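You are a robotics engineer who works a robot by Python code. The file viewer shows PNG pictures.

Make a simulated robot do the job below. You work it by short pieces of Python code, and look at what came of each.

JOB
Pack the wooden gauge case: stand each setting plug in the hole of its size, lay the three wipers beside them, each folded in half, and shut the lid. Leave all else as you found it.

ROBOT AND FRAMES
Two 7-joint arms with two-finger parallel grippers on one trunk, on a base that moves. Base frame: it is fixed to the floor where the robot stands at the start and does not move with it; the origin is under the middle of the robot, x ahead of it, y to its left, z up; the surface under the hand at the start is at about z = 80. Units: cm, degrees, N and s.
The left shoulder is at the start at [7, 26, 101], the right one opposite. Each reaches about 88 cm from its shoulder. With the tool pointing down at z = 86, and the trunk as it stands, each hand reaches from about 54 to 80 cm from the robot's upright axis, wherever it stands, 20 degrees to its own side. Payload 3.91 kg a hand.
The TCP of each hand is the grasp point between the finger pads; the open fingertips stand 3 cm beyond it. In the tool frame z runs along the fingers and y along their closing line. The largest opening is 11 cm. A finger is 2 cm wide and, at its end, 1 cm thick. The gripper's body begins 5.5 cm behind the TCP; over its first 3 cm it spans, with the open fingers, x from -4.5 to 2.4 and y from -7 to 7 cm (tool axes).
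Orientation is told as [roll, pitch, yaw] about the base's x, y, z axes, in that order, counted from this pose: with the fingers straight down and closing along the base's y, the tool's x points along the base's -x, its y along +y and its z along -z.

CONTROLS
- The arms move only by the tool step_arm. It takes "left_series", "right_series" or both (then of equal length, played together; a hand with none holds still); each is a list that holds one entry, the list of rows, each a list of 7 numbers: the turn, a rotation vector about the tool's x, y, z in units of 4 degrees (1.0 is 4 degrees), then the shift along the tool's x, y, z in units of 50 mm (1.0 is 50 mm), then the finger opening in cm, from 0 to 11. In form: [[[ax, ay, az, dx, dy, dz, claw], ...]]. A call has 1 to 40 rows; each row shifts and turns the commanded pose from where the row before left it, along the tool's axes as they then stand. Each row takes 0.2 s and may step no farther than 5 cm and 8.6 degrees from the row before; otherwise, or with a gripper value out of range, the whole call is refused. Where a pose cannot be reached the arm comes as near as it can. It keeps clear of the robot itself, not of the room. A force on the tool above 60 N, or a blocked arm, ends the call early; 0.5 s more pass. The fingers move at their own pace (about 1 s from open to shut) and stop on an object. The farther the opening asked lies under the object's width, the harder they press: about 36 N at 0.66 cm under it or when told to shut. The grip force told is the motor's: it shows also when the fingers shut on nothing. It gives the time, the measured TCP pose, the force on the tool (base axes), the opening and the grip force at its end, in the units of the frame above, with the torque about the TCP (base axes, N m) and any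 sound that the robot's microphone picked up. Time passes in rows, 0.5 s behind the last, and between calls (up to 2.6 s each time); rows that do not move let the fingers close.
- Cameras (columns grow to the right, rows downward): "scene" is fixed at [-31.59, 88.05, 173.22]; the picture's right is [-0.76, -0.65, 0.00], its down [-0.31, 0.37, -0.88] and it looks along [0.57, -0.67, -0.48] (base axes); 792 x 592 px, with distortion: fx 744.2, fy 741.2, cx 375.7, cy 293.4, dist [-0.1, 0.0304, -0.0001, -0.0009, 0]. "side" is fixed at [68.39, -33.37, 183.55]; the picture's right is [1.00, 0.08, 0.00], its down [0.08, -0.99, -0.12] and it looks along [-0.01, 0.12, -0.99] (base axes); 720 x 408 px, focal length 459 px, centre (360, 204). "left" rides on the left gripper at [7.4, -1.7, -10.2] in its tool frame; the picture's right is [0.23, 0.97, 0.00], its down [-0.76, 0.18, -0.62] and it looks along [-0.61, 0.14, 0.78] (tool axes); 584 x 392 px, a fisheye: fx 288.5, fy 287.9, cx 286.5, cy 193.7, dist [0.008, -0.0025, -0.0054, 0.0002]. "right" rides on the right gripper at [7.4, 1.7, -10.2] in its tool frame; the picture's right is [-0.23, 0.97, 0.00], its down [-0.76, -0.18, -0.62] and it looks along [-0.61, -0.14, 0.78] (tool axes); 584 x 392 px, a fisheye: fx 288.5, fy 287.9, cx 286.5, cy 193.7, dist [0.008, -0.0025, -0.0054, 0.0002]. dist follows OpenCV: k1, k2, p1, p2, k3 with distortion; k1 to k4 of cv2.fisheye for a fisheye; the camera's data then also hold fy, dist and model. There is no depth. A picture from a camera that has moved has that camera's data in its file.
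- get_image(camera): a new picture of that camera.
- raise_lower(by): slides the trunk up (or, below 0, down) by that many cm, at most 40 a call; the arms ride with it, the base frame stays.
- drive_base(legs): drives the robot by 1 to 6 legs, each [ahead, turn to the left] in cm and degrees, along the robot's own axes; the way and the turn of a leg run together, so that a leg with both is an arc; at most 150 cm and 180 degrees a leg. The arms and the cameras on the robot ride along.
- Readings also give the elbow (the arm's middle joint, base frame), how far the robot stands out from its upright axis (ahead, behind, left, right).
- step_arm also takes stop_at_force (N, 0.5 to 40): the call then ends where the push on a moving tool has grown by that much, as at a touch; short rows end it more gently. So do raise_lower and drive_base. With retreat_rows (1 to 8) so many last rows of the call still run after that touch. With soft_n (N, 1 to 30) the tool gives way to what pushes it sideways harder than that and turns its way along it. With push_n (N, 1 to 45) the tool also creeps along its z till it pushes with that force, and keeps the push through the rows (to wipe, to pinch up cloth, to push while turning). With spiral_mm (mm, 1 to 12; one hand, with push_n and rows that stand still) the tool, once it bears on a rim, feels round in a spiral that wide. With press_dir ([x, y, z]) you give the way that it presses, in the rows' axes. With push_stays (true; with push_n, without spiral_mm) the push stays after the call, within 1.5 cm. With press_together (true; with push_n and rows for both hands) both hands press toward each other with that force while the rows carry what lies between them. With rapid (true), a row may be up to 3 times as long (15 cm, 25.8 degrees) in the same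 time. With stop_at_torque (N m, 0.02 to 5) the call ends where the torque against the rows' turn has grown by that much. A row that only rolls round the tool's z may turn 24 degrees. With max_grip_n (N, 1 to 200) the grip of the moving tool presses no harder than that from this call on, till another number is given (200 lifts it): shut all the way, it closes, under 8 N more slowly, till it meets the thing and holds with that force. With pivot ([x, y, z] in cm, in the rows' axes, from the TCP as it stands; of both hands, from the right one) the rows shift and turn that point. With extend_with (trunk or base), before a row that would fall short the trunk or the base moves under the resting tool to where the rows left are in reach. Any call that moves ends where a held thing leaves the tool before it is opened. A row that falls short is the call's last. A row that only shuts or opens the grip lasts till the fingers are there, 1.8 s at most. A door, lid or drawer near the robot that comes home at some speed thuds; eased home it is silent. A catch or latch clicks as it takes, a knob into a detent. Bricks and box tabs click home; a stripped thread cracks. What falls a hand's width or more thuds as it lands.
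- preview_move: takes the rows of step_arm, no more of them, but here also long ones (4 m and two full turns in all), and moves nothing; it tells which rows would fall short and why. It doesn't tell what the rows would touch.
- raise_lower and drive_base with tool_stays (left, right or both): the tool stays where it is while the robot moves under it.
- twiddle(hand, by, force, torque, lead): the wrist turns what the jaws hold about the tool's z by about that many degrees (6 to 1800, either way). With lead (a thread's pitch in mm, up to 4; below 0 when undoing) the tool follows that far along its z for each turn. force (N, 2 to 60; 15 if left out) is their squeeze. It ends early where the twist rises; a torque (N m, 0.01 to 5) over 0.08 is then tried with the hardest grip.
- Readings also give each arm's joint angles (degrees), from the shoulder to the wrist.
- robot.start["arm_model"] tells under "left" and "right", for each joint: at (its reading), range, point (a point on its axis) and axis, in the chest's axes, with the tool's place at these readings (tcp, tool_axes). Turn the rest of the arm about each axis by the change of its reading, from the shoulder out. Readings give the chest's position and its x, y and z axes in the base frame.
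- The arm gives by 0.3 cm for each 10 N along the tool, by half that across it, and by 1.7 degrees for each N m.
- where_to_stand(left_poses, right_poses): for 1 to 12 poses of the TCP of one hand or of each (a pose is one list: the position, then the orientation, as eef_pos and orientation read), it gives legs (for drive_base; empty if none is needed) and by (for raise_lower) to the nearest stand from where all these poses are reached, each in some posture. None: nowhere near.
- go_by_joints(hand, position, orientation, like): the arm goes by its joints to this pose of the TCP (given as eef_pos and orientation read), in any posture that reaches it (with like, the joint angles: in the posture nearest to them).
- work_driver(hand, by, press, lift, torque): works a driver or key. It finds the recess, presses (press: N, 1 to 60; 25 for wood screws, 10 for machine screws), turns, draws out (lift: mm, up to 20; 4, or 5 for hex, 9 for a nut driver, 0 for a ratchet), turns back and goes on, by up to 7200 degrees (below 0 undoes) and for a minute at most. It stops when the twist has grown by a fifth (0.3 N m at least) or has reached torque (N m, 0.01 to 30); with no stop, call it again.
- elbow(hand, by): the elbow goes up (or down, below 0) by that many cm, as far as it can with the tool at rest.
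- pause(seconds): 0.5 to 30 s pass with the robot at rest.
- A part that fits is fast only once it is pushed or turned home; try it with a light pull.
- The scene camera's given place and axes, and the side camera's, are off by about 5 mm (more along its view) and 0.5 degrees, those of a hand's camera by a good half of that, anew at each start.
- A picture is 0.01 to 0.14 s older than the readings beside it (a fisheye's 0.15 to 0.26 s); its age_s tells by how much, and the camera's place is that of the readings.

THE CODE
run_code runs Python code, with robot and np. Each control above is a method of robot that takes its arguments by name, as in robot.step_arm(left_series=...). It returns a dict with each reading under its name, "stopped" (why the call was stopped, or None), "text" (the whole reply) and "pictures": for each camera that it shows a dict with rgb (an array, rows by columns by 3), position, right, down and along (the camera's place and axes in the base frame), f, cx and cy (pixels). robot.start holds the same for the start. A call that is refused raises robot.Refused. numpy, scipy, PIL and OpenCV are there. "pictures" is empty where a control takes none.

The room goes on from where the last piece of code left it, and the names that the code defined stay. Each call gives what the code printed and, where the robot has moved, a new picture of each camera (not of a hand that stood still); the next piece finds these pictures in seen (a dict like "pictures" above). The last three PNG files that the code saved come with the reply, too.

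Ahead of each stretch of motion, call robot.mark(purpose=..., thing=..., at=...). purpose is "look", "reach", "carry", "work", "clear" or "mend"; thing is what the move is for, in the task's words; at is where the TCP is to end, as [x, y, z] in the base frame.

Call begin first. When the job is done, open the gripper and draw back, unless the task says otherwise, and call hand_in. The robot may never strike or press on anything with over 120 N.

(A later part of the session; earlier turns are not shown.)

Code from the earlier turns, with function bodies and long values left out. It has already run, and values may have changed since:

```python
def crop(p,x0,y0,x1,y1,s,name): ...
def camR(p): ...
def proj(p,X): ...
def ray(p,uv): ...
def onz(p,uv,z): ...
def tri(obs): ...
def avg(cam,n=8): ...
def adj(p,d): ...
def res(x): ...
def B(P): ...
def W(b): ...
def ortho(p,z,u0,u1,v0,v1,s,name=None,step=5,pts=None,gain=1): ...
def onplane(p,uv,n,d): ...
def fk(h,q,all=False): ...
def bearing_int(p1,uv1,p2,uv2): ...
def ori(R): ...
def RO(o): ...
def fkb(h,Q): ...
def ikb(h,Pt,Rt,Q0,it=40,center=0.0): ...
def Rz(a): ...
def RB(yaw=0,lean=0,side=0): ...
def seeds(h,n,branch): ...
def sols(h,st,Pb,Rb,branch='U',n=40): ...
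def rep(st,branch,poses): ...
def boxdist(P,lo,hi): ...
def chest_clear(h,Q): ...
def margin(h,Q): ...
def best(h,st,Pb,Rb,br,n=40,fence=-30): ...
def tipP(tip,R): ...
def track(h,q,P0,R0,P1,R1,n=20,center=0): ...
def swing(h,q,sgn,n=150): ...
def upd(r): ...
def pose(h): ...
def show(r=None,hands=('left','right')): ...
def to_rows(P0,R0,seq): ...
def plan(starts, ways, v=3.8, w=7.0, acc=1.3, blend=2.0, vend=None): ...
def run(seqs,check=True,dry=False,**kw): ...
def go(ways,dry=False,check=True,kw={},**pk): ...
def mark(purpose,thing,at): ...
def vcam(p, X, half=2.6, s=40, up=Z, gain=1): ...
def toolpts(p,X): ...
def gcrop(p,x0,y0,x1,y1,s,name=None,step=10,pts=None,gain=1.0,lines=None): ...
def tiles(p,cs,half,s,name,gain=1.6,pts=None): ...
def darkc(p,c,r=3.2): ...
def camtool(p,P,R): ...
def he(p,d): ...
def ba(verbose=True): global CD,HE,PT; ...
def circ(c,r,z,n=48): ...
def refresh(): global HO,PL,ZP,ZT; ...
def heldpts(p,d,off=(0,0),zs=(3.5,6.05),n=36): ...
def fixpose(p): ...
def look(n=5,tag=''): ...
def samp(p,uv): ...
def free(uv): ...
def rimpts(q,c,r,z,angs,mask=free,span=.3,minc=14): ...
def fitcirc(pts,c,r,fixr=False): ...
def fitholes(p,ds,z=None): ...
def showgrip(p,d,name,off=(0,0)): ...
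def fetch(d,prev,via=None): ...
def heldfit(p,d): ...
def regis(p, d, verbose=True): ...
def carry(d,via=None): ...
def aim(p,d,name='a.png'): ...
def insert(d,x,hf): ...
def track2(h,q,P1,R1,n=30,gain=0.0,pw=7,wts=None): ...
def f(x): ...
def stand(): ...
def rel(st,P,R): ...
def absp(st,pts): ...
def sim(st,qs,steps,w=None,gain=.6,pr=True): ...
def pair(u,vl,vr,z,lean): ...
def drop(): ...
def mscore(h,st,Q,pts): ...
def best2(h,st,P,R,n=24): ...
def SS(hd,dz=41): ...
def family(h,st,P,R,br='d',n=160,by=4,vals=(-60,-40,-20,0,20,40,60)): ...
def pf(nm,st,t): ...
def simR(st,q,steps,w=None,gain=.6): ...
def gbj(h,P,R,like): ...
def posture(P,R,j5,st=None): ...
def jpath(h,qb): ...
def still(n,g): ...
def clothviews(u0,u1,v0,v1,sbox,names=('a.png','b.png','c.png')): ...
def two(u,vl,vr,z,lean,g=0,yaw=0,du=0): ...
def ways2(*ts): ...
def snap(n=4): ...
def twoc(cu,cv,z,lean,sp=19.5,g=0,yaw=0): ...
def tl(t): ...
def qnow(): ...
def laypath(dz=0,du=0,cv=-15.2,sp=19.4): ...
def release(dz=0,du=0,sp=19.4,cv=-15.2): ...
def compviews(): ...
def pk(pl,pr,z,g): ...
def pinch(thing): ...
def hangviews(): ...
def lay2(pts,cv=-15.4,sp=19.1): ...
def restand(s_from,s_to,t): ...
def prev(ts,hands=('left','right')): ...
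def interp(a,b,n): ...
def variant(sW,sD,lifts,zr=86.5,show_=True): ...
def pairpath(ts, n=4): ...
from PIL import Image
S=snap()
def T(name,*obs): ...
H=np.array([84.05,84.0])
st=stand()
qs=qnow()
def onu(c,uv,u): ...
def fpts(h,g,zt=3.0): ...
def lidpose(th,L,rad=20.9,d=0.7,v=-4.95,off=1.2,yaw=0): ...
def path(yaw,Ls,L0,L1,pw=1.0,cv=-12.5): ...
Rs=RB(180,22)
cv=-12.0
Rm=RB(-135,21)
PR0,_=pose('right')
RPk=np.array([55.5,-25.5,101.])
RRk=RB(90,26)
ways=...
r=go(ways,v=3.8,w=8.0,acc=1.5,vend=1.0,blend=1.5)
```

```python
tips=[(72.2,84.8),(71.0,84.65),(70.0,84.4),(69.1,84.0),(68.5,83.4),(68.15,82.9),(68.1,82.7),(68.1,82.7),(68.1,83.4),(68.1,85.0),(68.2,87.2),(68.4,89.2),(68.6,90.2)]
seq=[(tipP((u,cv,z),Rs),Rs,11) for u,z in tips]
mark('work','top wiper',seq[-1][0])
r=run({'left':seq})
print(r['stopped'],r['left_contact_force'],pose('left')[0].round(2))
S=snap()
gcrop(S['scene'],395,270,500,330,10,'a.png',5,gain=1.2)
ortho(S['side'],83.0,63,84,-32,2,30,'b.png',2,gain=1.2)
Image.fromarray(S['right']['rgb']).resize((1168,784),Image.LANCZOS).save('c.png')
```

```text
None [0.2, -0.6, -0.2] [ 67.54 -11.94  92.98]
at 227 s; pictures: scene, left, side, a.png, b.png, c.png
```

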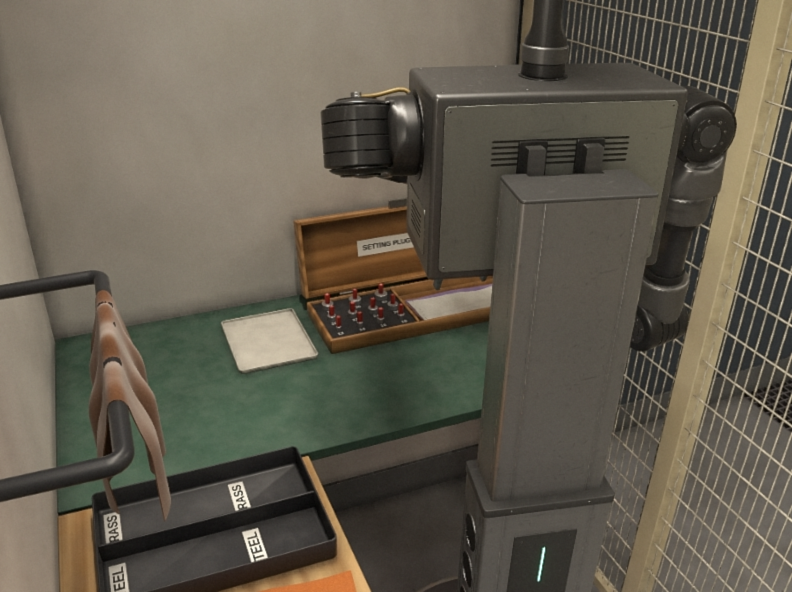

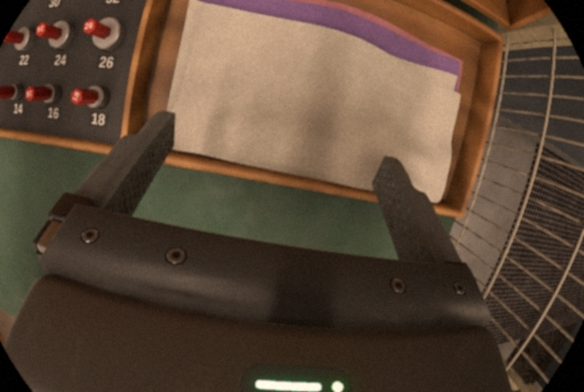

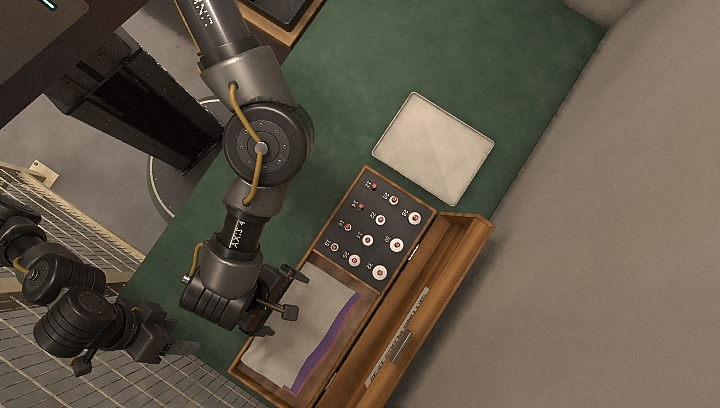

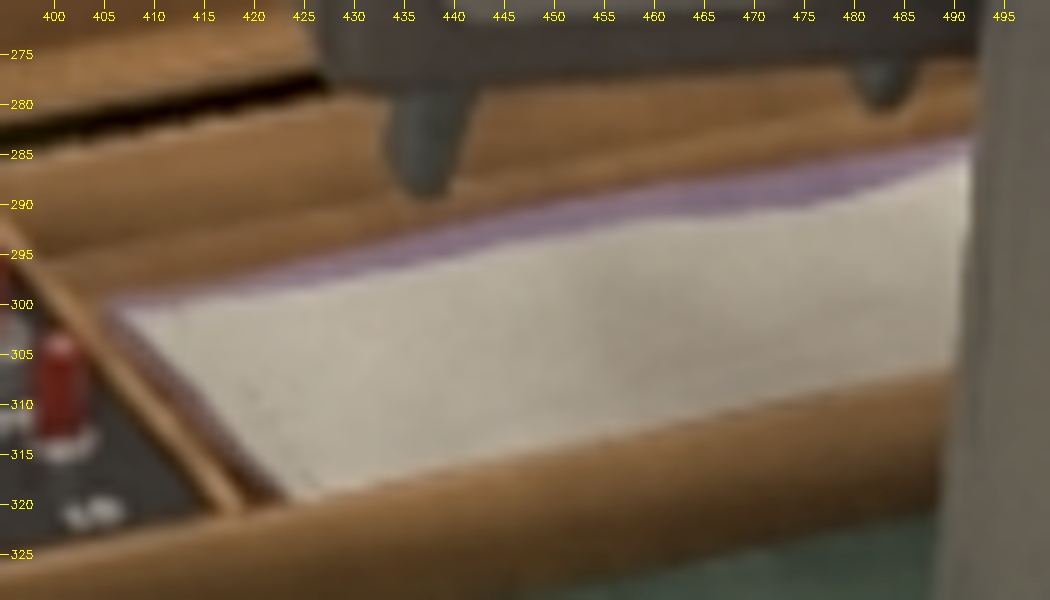

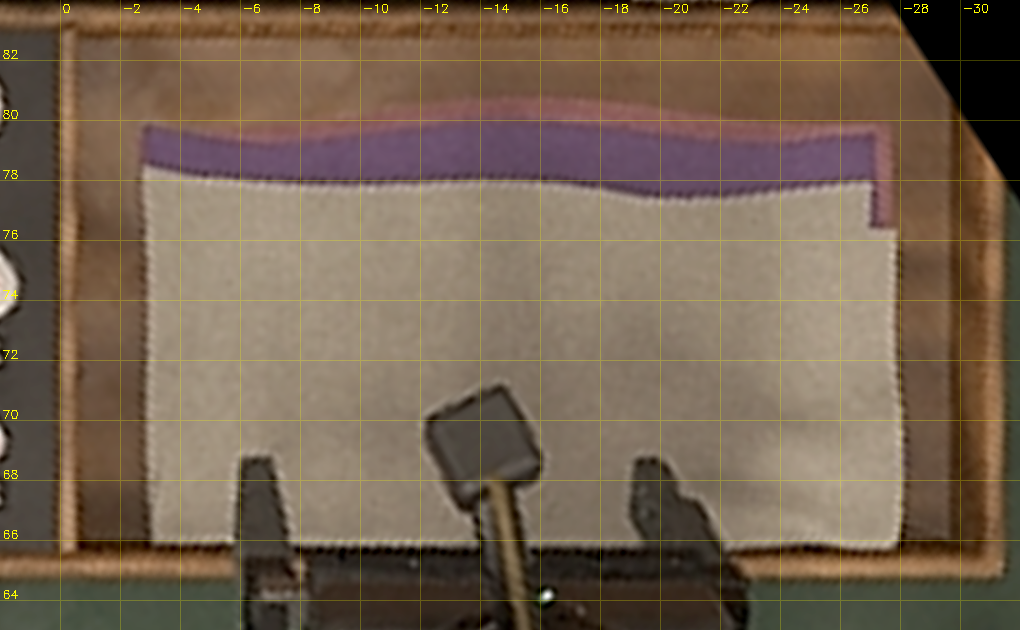

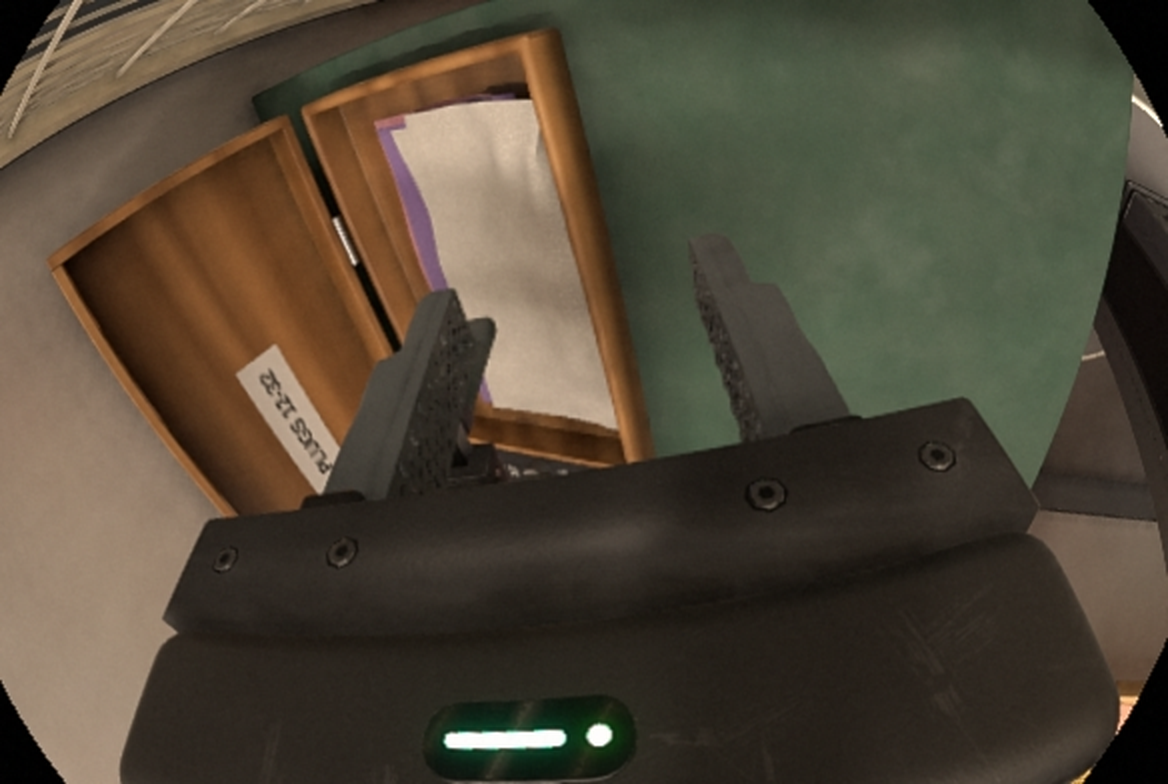

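```python
Pg,Rg=lidpose(103,28,yaw=180); print(Pg, Pg+3*Rg[:,2])
Rm=RB(180,25)
ways={'left':[(tipP((77,-8,102.5),Rm),Rm,9.5),(tipP((84.5,-5.3,108.3),Rg),Rg,8.4),(Pg-3.2*Rg[:,2],Rg,8.0)]}
mark('reach','lid',Pg)
r=go(ways,v=4.0,w=8.0,acc=1.5,vend=1.0,blend=2.5)
print(r['stopped'],r['left_contact_force'],pose('left')[0].round(2),qnow()['left'])
S=snap()
gcrop(S['left'],170,60,430,260,4,'a.png',10,gain=1.2)
gcrop(S['side'],350,290,450,390,9,'b.png',5,gain=1.2)
gcrop(S['scene'],360,160,420,230,14,'c.png',5,gain=1.2)
```

```text
[ 88.097  -4.95  106.292] [ 89.506  -4.95  103.643]
None [0.0, -0.5, -0.1] [ 86.51  -4.92 109.17] [85.9, -0.9, -103.0, 51.5, -65.3, -21.0, -25.6]
at 229 s; pictures: scene, left, side, a.png, b.png, c.png
```

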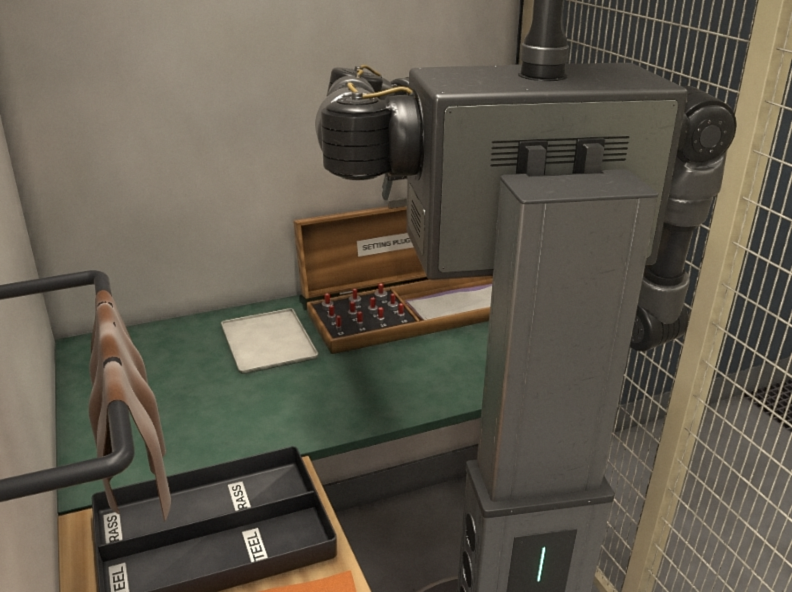

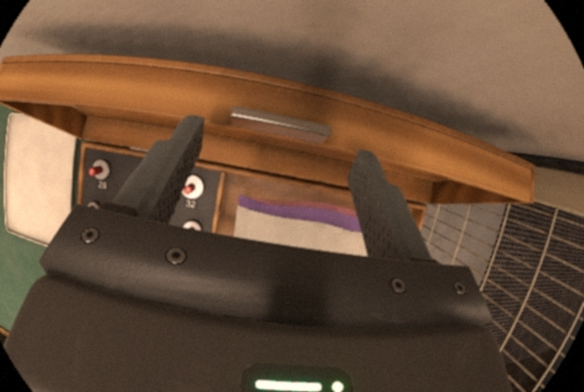

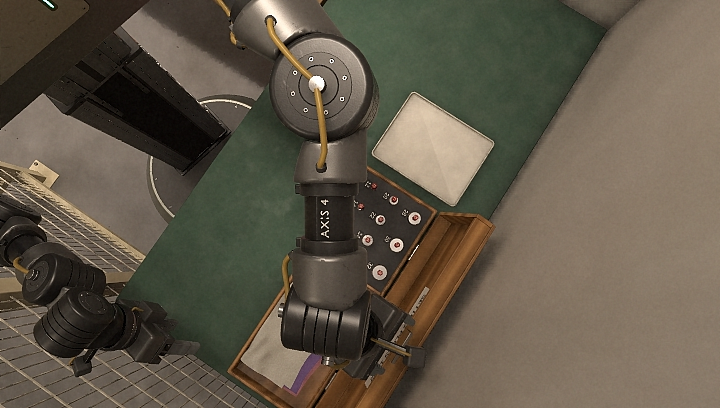

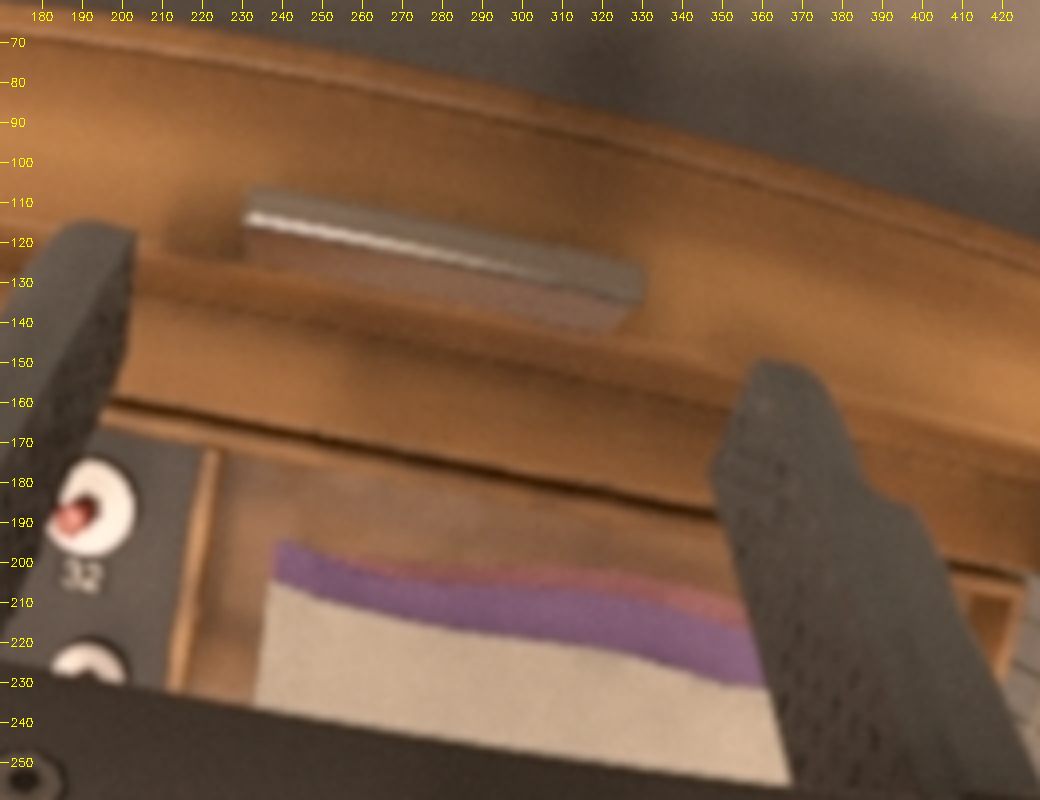

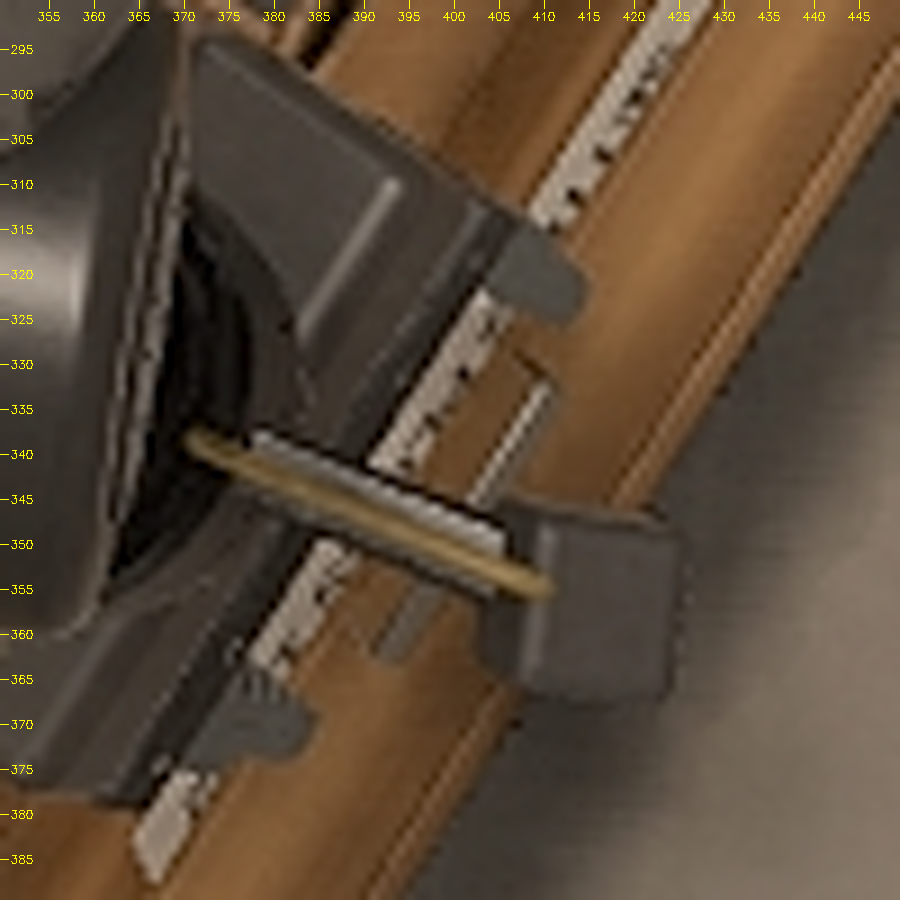

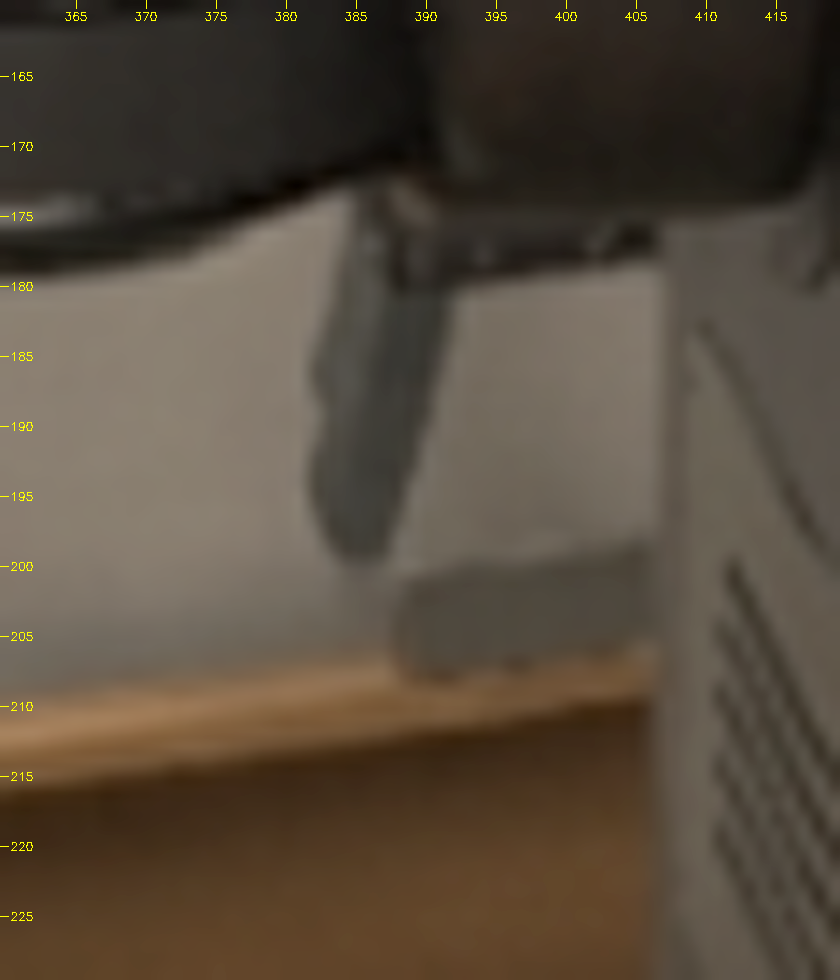

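```python
T('tab L base front',('side',(406.5,328.5)),('scene',(389.0,208.5)),('left',(230.5,124)))
T('tab L top front',('side',(410.5,331.7)),('scene',(389.0,200.5)),('left',(230.5,114.5)))
T('tab R base front',('side',(387.7,358.5)),('left',(321.5,142.5)))
T('tab R top front',('side',(391.2,362.5)),('left',(330.5,135.5)))
for nm,uv,z in [('Ltopback',(232,105.5),105.0),('Rtopback',(331.5,126),105.0),('Ltopfront',(230.5,114.5),105.1),('Rtopfront',(330.5,135.5),105.1),('Lbase',(230.5,124),103.1),('Rbase',(321.5,142.5),103.1)]:
    print(nm,B(onz(S['left'],np.array([uv],float),z)).round(2))
print(B(np.array(S['left']['position'])))
# lid's left front top corner, case's left front rim corner, hinge
gcrop(S['scene'],285,205,345,360,6,'a.png',10,gain=1.2)
gcrop(S['side'],340,150,510,280,6,'b.png',10,gain=1.2)
fp=fpts('left',8.0)
gcrop(S['scene'],370,180,410,220,22,'c.png',5,pts=proj(S['scene'],fp),gain=1.5)
print(B(fp).round(2))
```

```text
tab L base front [ 88.79  -1.98 103.17] [array([1.3, 0.6]), array([0. , 0.1]), array([-0.1,  3.4])]
tab L top front [ 89.26  -2.04 105.12] [array([0.7, 1. ]), array([-0.4,  0.1]), array([-0.1,  3.6])]
tab R base front [ 88.97  -8.3  101.29] [array([0.1, 1. ]), array([-2.1,  1.1])]
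tab R top front [ 89.38  -8.11 104.16] [array([0.4, 1.1]), array([-2.2,  1.8])]
Ltopback [[ 90.01  -1.97 105.  ]]
Rtopback [[ 90.04  -7.95 105.  ]]
Ltopfront [[ 89.47  -2.   105.1 ]]
Rtopfront [[ 89.46  -7.98 105.1 ]]
Lbase [[ 89.01  -1.94 103.1 ]]
Rbase [[ 89.01  -8.01 103.1 ]]
[ 88.25   -3.58  121.814]
[[ 87.06  -0.93 106.04]
 [ 88.82  -0.93 106.99]
 [ 87.06   0.07 106.04]
 [ 88.82   0.07 106.99]
 [ 87.04  -8.93 106.07]
 [ 88.81  -8.93 107.01]
 [ 87.04  -9.93 106.07]
 [ 88.8   -9.93 107.02]]
at 229 s; pictures: a.png, b.png, c.png
```

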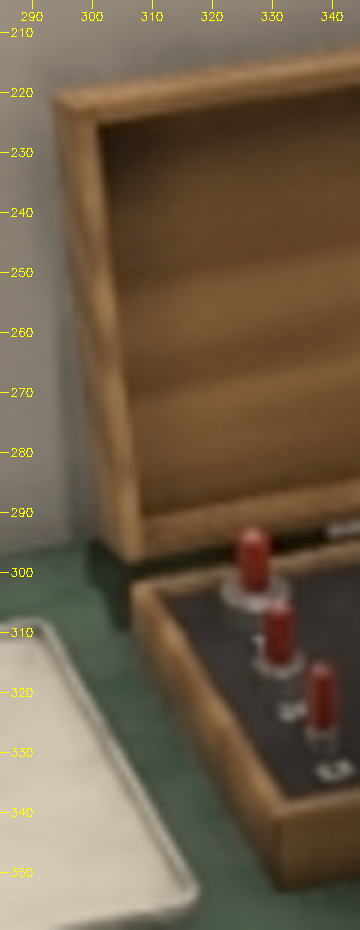

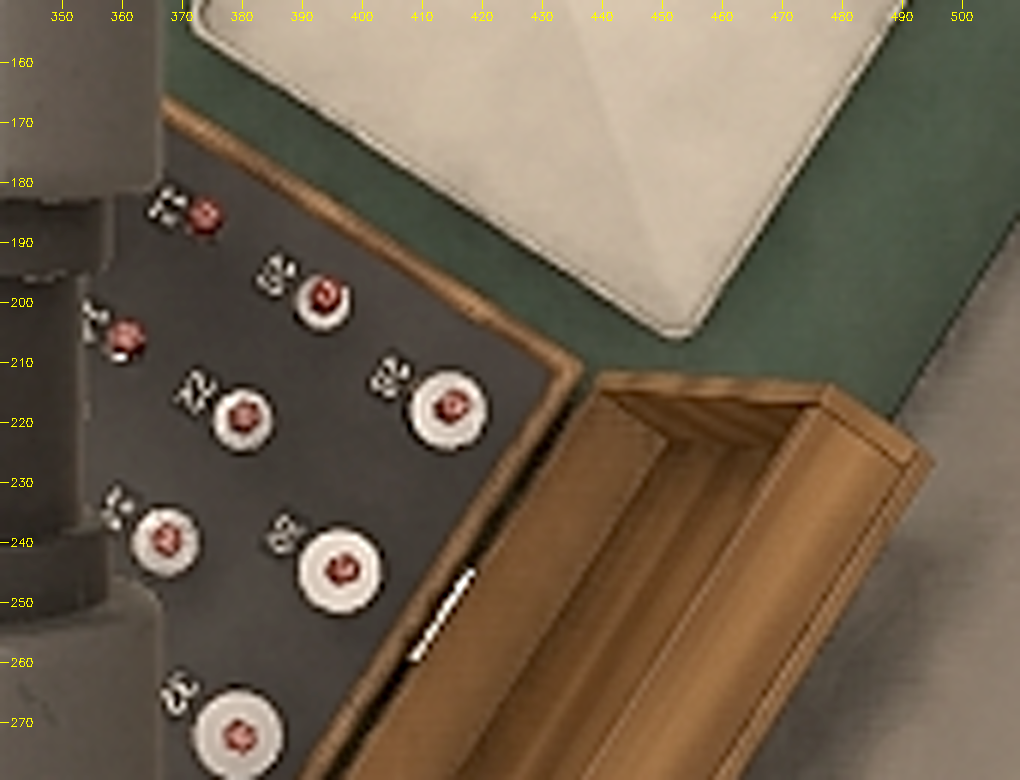

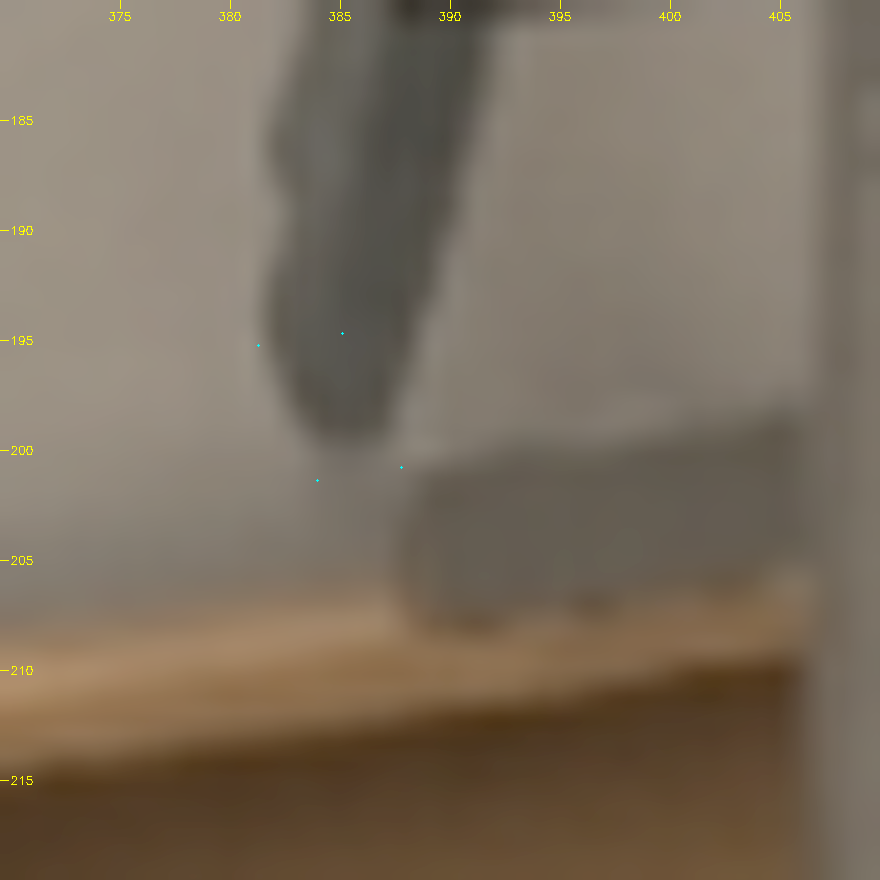

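```python
A={c:avg(c,6) for c in ['scene','side','left','right']}
S=snap()
for c in S: S[c]=dict(S[c]); S[c]['rgb']=np.clip(A[c]['rgb'],0,255).astype(np.uint8)
fp=fpts('left',8.0)
gcrop(S['side'],360,305,430,385,12,'a.png',5,pts=proj(S['side'],fp),gain=1.3)
tab=W(np.array([[u,v,z] for v in(-2,-8) for u,z in((89.0,103.0),(89.47,104.95),(90.0,104.8))]))
gcrop(S['left'],170,90,400,200,5,'b.png',10,pts=np.r_[proj(S['left'],fp),proj(S['left'],tab)],gain=1.2)
def edge(u,z,v0=21.5,v1=-31.3): return W(np.array([[u,v,z] for v in np.linspace(v0,v1,28)]))
pts=np.r_[edge(64.9,84.2),edge(84.05,84.3),edge(88.7,103.05)]
gcrop(S['right'],0,0,350,270,3,'c.png',20,pts=proj(S['right'],pts),gain=1.2)
```

```text
at 229 s; pictures: a.png, b.png, c.png
```

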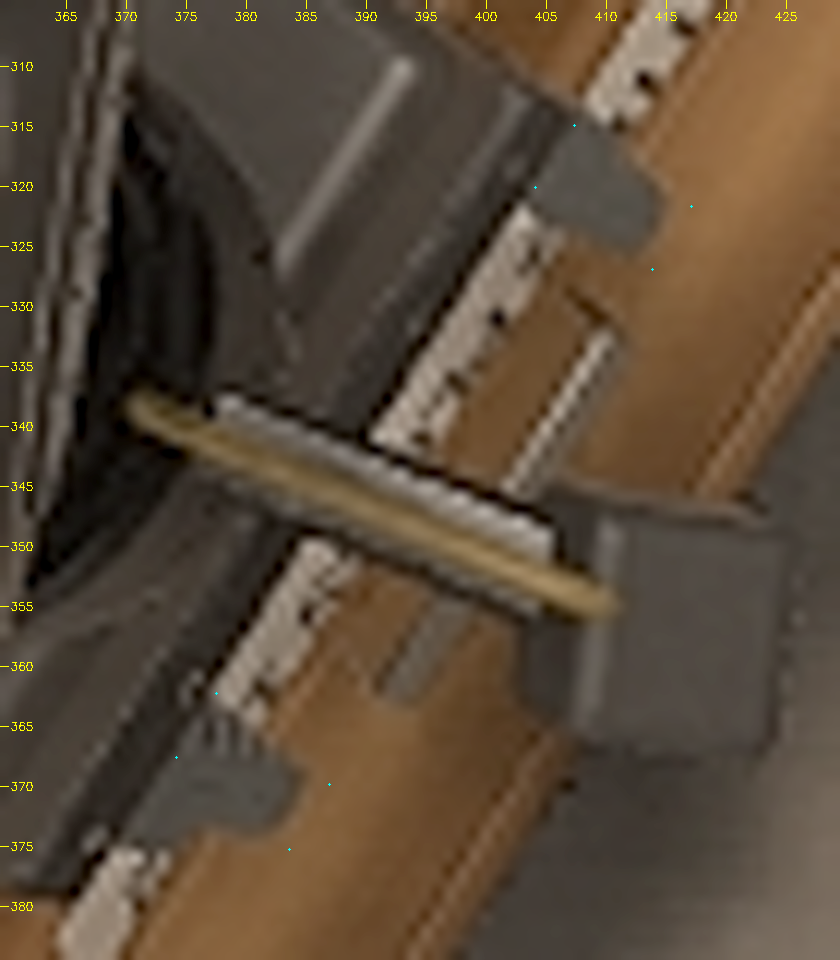

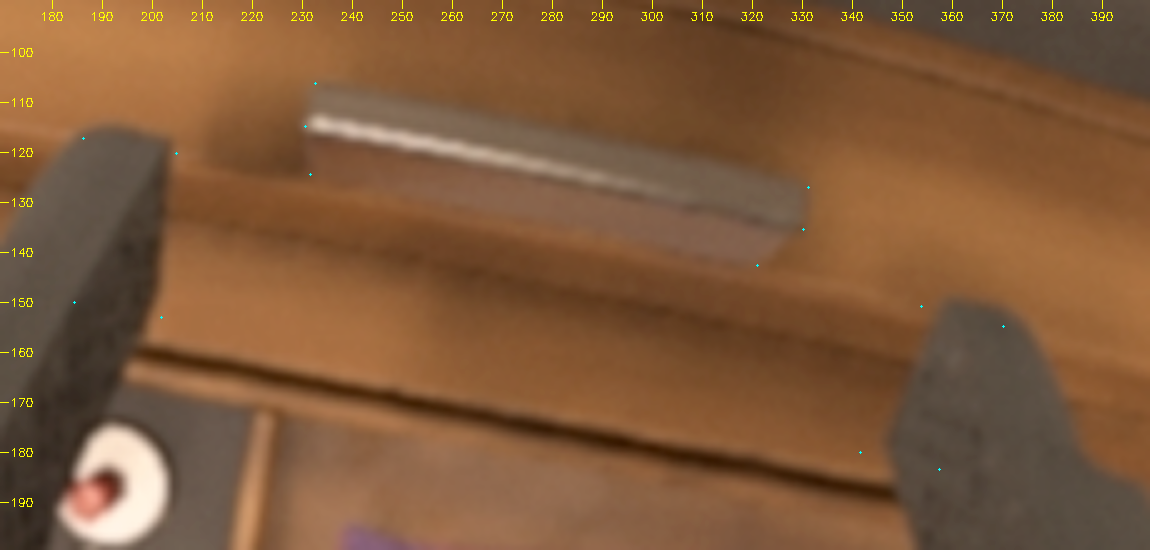

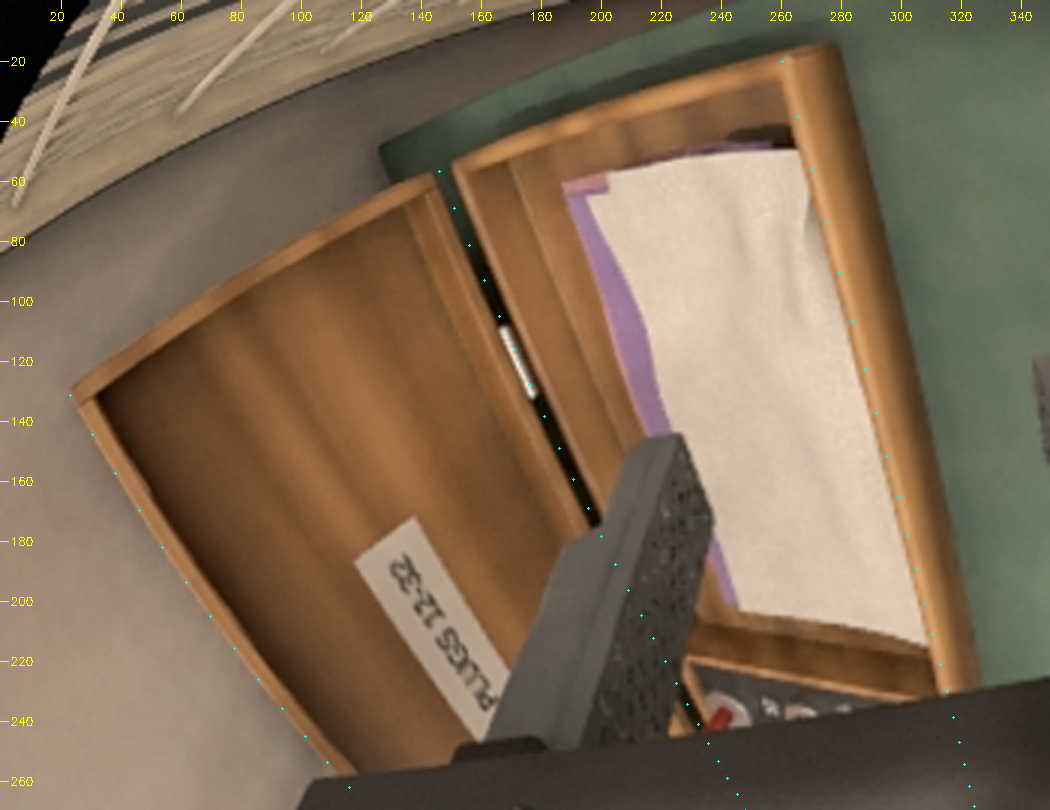

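```python
H=np.array([84.2,84.0])
LP=lambda th,L: lidpose(th,L,rad=20.68,d=0.7,v=-4.98,off=1.1,yaw=180)
Pg,Rg=LP(103.8,28); print(Pg)
P0,_=pose('left')
seq=[(P0+(Pg-P0)*f,Rg,g) for f,g in((.25,7.8),(.55,7.5),(.8,7.3),(.95,7.1),(1,7.0))]
mark('reach','lid',Pg)
r=run({'left':seq},stop_at_force=5)
print(r['stopped'],r['left_contact_force'],pose('left')[0].round(2))
if not r['stopped']:
    r=run({'left':[(Pg,Rg,4.5)]},check=False,max_grip_n=15)
    print(r['stopped'],r['left_contact_force'],r['left_torque'],r['left_gripper_width'],r['left_finger_force'],pose('left')[0].round(2))
S=snap()
gcrop(S['left'],170,80,400,220,5,'a.png',10,gain=1.2)
gcrop(S['scene'],370,175,415,220,20,'b.png',5,gain=1.4)
```

```text
[ 88.438  -4.98  106.015]
None [-0.1, -0.1, 0.4] [ 88.44  -5.01 106.  ]
None [1.0, 1.1, 0.9] [0.15, -0.05, 0.12] 6.0 14.4 [ 88.45  -4.95 106.  ]
at 233 s; pictures: scene, left, side, a.png, b.png
```

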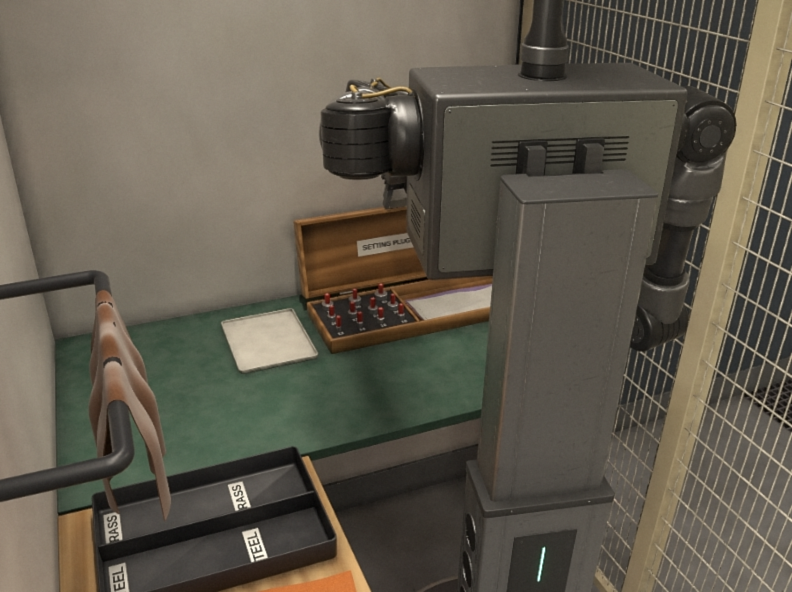

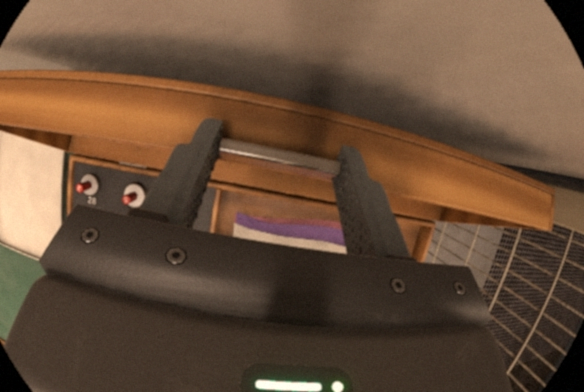

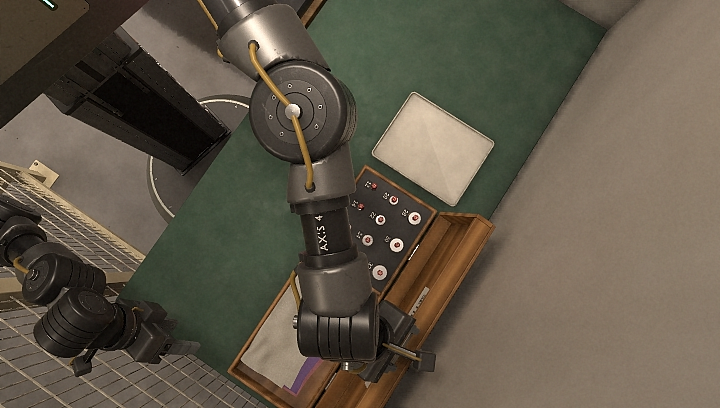

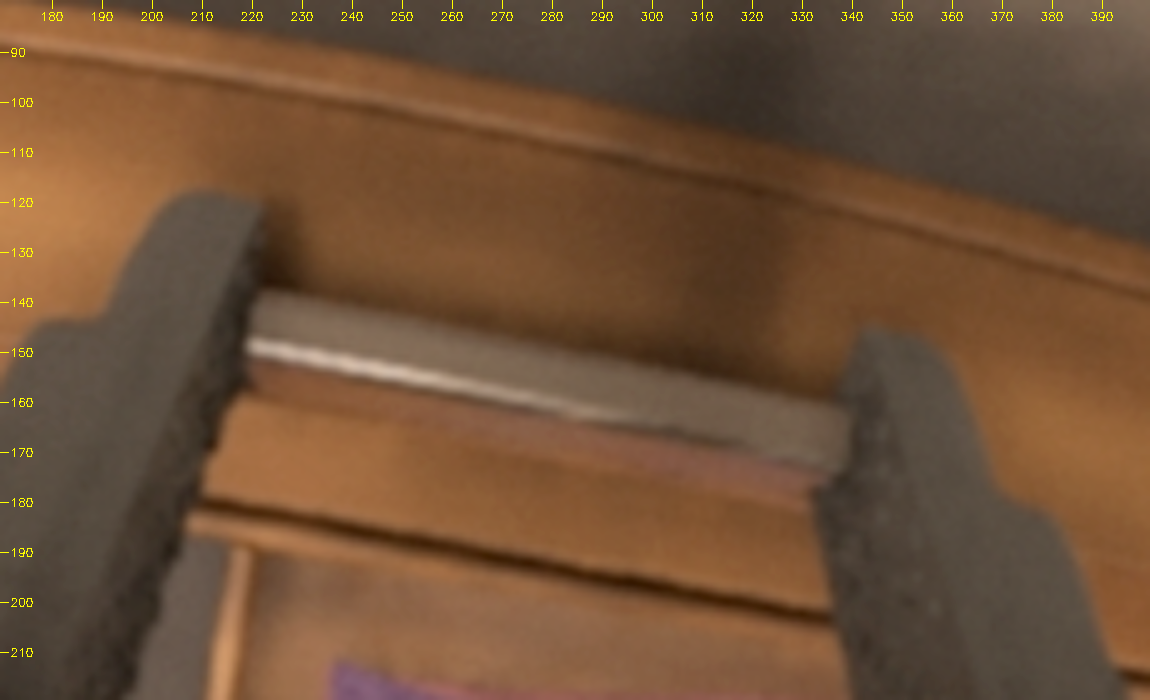

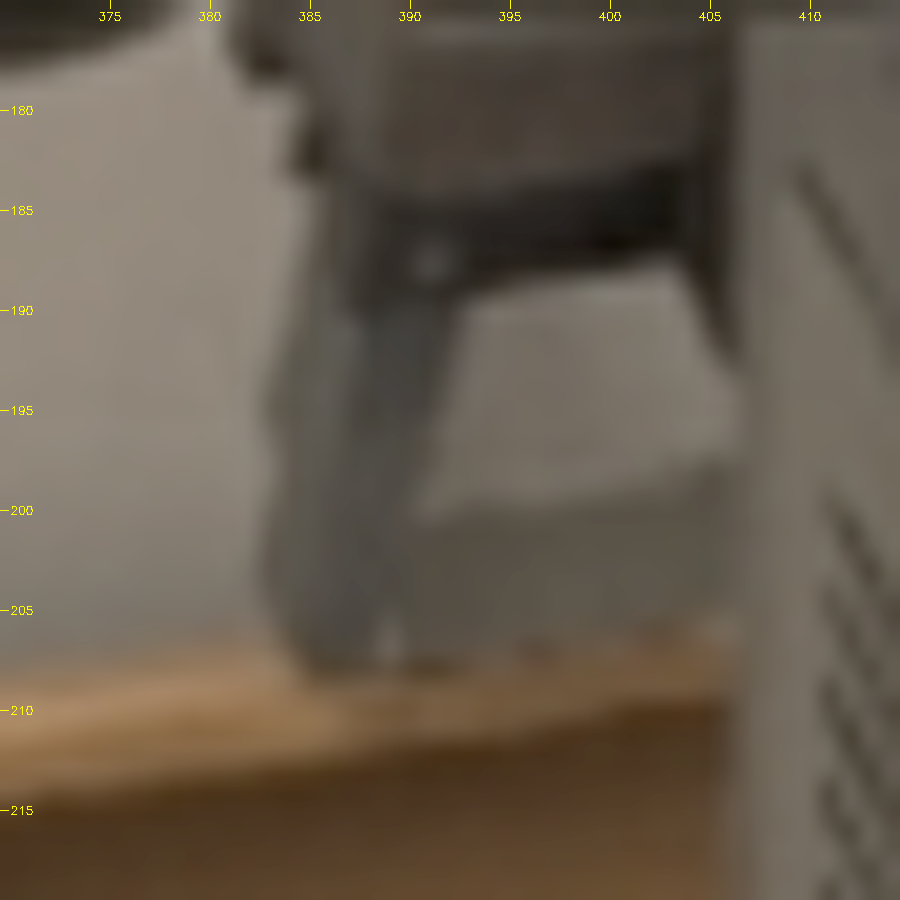

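```python
Lof=lambda th: 28+(56-28)*(max(103.8-th,0)/103.8)**1.4
def arc(ths,g=4.5): return [(*LP(t,Lof(t)),g) for t in ths]
allth=[102.5,100,96.5,92.5,88,83.5,79,75,71.5,69,68]
print(robot.preview_move(left_series=[to_rows(*pose('left'),arc(allth+list(np.arange(64,-1,-4))))])['text'])
seq=arc(allth)
mark('work','lid',LP(0,56)[0])
r=run({'left':seq})
def rep(r,th):
    P,R=pose('left'); F=B(np.array(r['left_contact_force']))-B(np.zeros(3)); a=np.radians(th+1.1)
    print(r['stopped'],'P',P.round(2),'aim',LP(th,Lof(th))[0].round(2),'F',F.round(1),'rad %.1f tan(open) %.1f'%(F@[-np.cos(a),0,np.sin(a)],F@[np.sin(a),0,np.cos(a)]),r['left_torque'],r['left_gripper_width'],r['left_finger_force'],qnow()['left'],[k for k in r if 'sound' in k or 'heard' in k])
rep(r,68)
S=snap()
gcrop(S['left'],170,80,400,220,5,'a.png',10,gain=1.2)
```

```text
every row is in reach
None P [ 75.52  -4.94 105.1 ] aim [ 75.53  -4.98 105.22] F [ 0.8  3.1 -2.2] rad -2.4 tan(open) -0.0 [-0.1, 0.04, -0.11] 6.0 14.5 [83.5, 0.4, -109.0, 81.0, -73.0, -38.1, 5.0] []
at 236 s; pictures: scene, left, side, a.png
```

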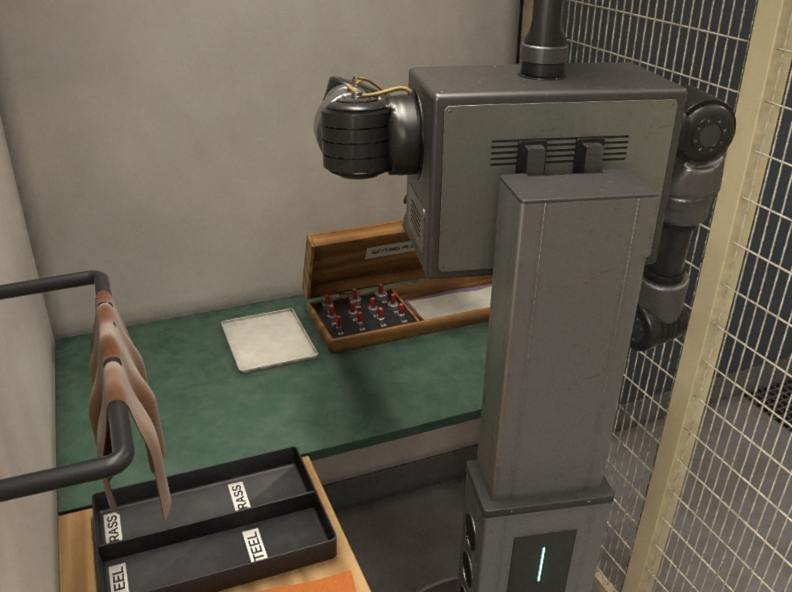

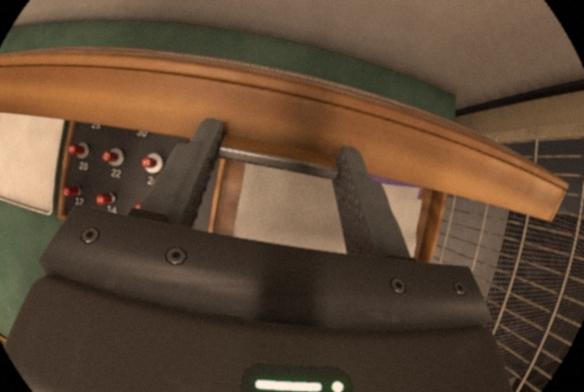

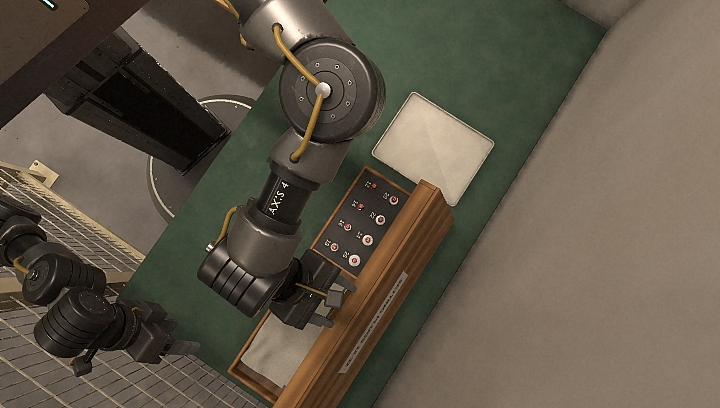

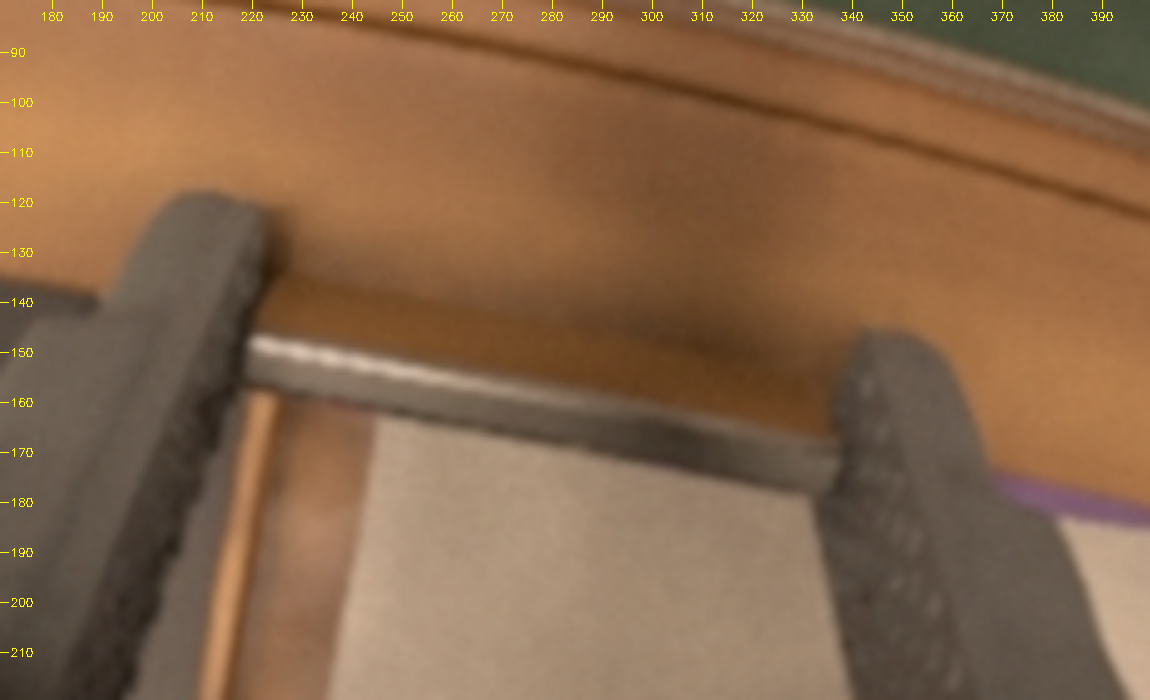

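```python
def padpt(uv,y):
    p=S['left']; P,R=pose('left'); o=B(np.array(p['position'],float)); d=B(np.array(p['position'],float)+ray(p,np.array([uv],float))[0])-o
    o=R.T@(o-P); d=R.T@d; return (o+d*(y-o[1])/d[1]).round(2)
for nm,uv,y in [('L tip near',(222.5,121),-3),('R tip near',(342,145),3),('L top a',(219.5,147),-3),('L top b',(218,156.5),-3),('R top a',(338,169),3),('R top b',(336.5,179),3),('L base',(224,134),-3)]:
    print(nm,padpt(uv,y))
P,R=pose('left')
for th in (68,):
    a=np.radians(th); e=np.array([-np.cos(a),0,np.sin(a)]); n=np.array([np.sin(a),0,np.cos(a)]); H3=np.array([H[0],-4.98,H[1]])
    for r_,o_ in((21.3,.68),(21.3,.14),(19.3,.68)):
        X=H3+r_*e+o_*n; print((R.T@(X-P)).round(2),proj(S['left'],W(np.array([X+[0,3,0],X-[0,3,0]]))).round(1).tolist())
```

```text
L tip near [ 1.44 -3.    2.35]
R tip near [1.52 3.   2.27]
L top a [-0.12 -3.    2.5 ]
L top b [-0.62 -3.    2.36]
R top a [0.55 3.   1.51]
R top b [0.17 3.   1.17]
L base [ 0.04 -3.    3.69]
[0.47 0.04 1.66] [[218.2, 145.0], [337.7, 168.8]]
[-0.05  0.04  1.54] [[216.6, 155.4], [334.7, 178.5]]
[0.04 0.03 3.61] [[224.4, 134.7], [330.1, 156.1]]
at 236 s; pictures: none, as the robot has not moved
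```

```python
ths=[66.5,63.5,59.5,55,50.5,46,41.5,37,32.5,28,23.5,19.5,16,13,10.5,8.5,7,6]
r=run({'left':arc(ths)})
rep(r,6); print([l for l in r['text'].split('\n') if 'sound' in l or 'heard' in l or 'micro' in l])
S=snap()
Image.fromarray(S['left']['rgb']).resize((1168,784),Image.LANCZOS).save('a.png')
Image.fromarray(S['right']['rgb']).resize((1168,784),Image.LANCZOS).save('b.png')
```

```text
None P [61.96 -4.93 87.92] aim [61.82 -4.98 87.92] F [ 3.4  3.9 -3.2] rad -3.7 tan(open) -2.8 [0.15, -0.07, 0.18] 6.0 14.8 [56.8, -15.9, -129.6, 67.4, -78.1, -70.2, 31.7] []
[]
at 240 s; pictures: scene, left, side, a.png, b.png
```

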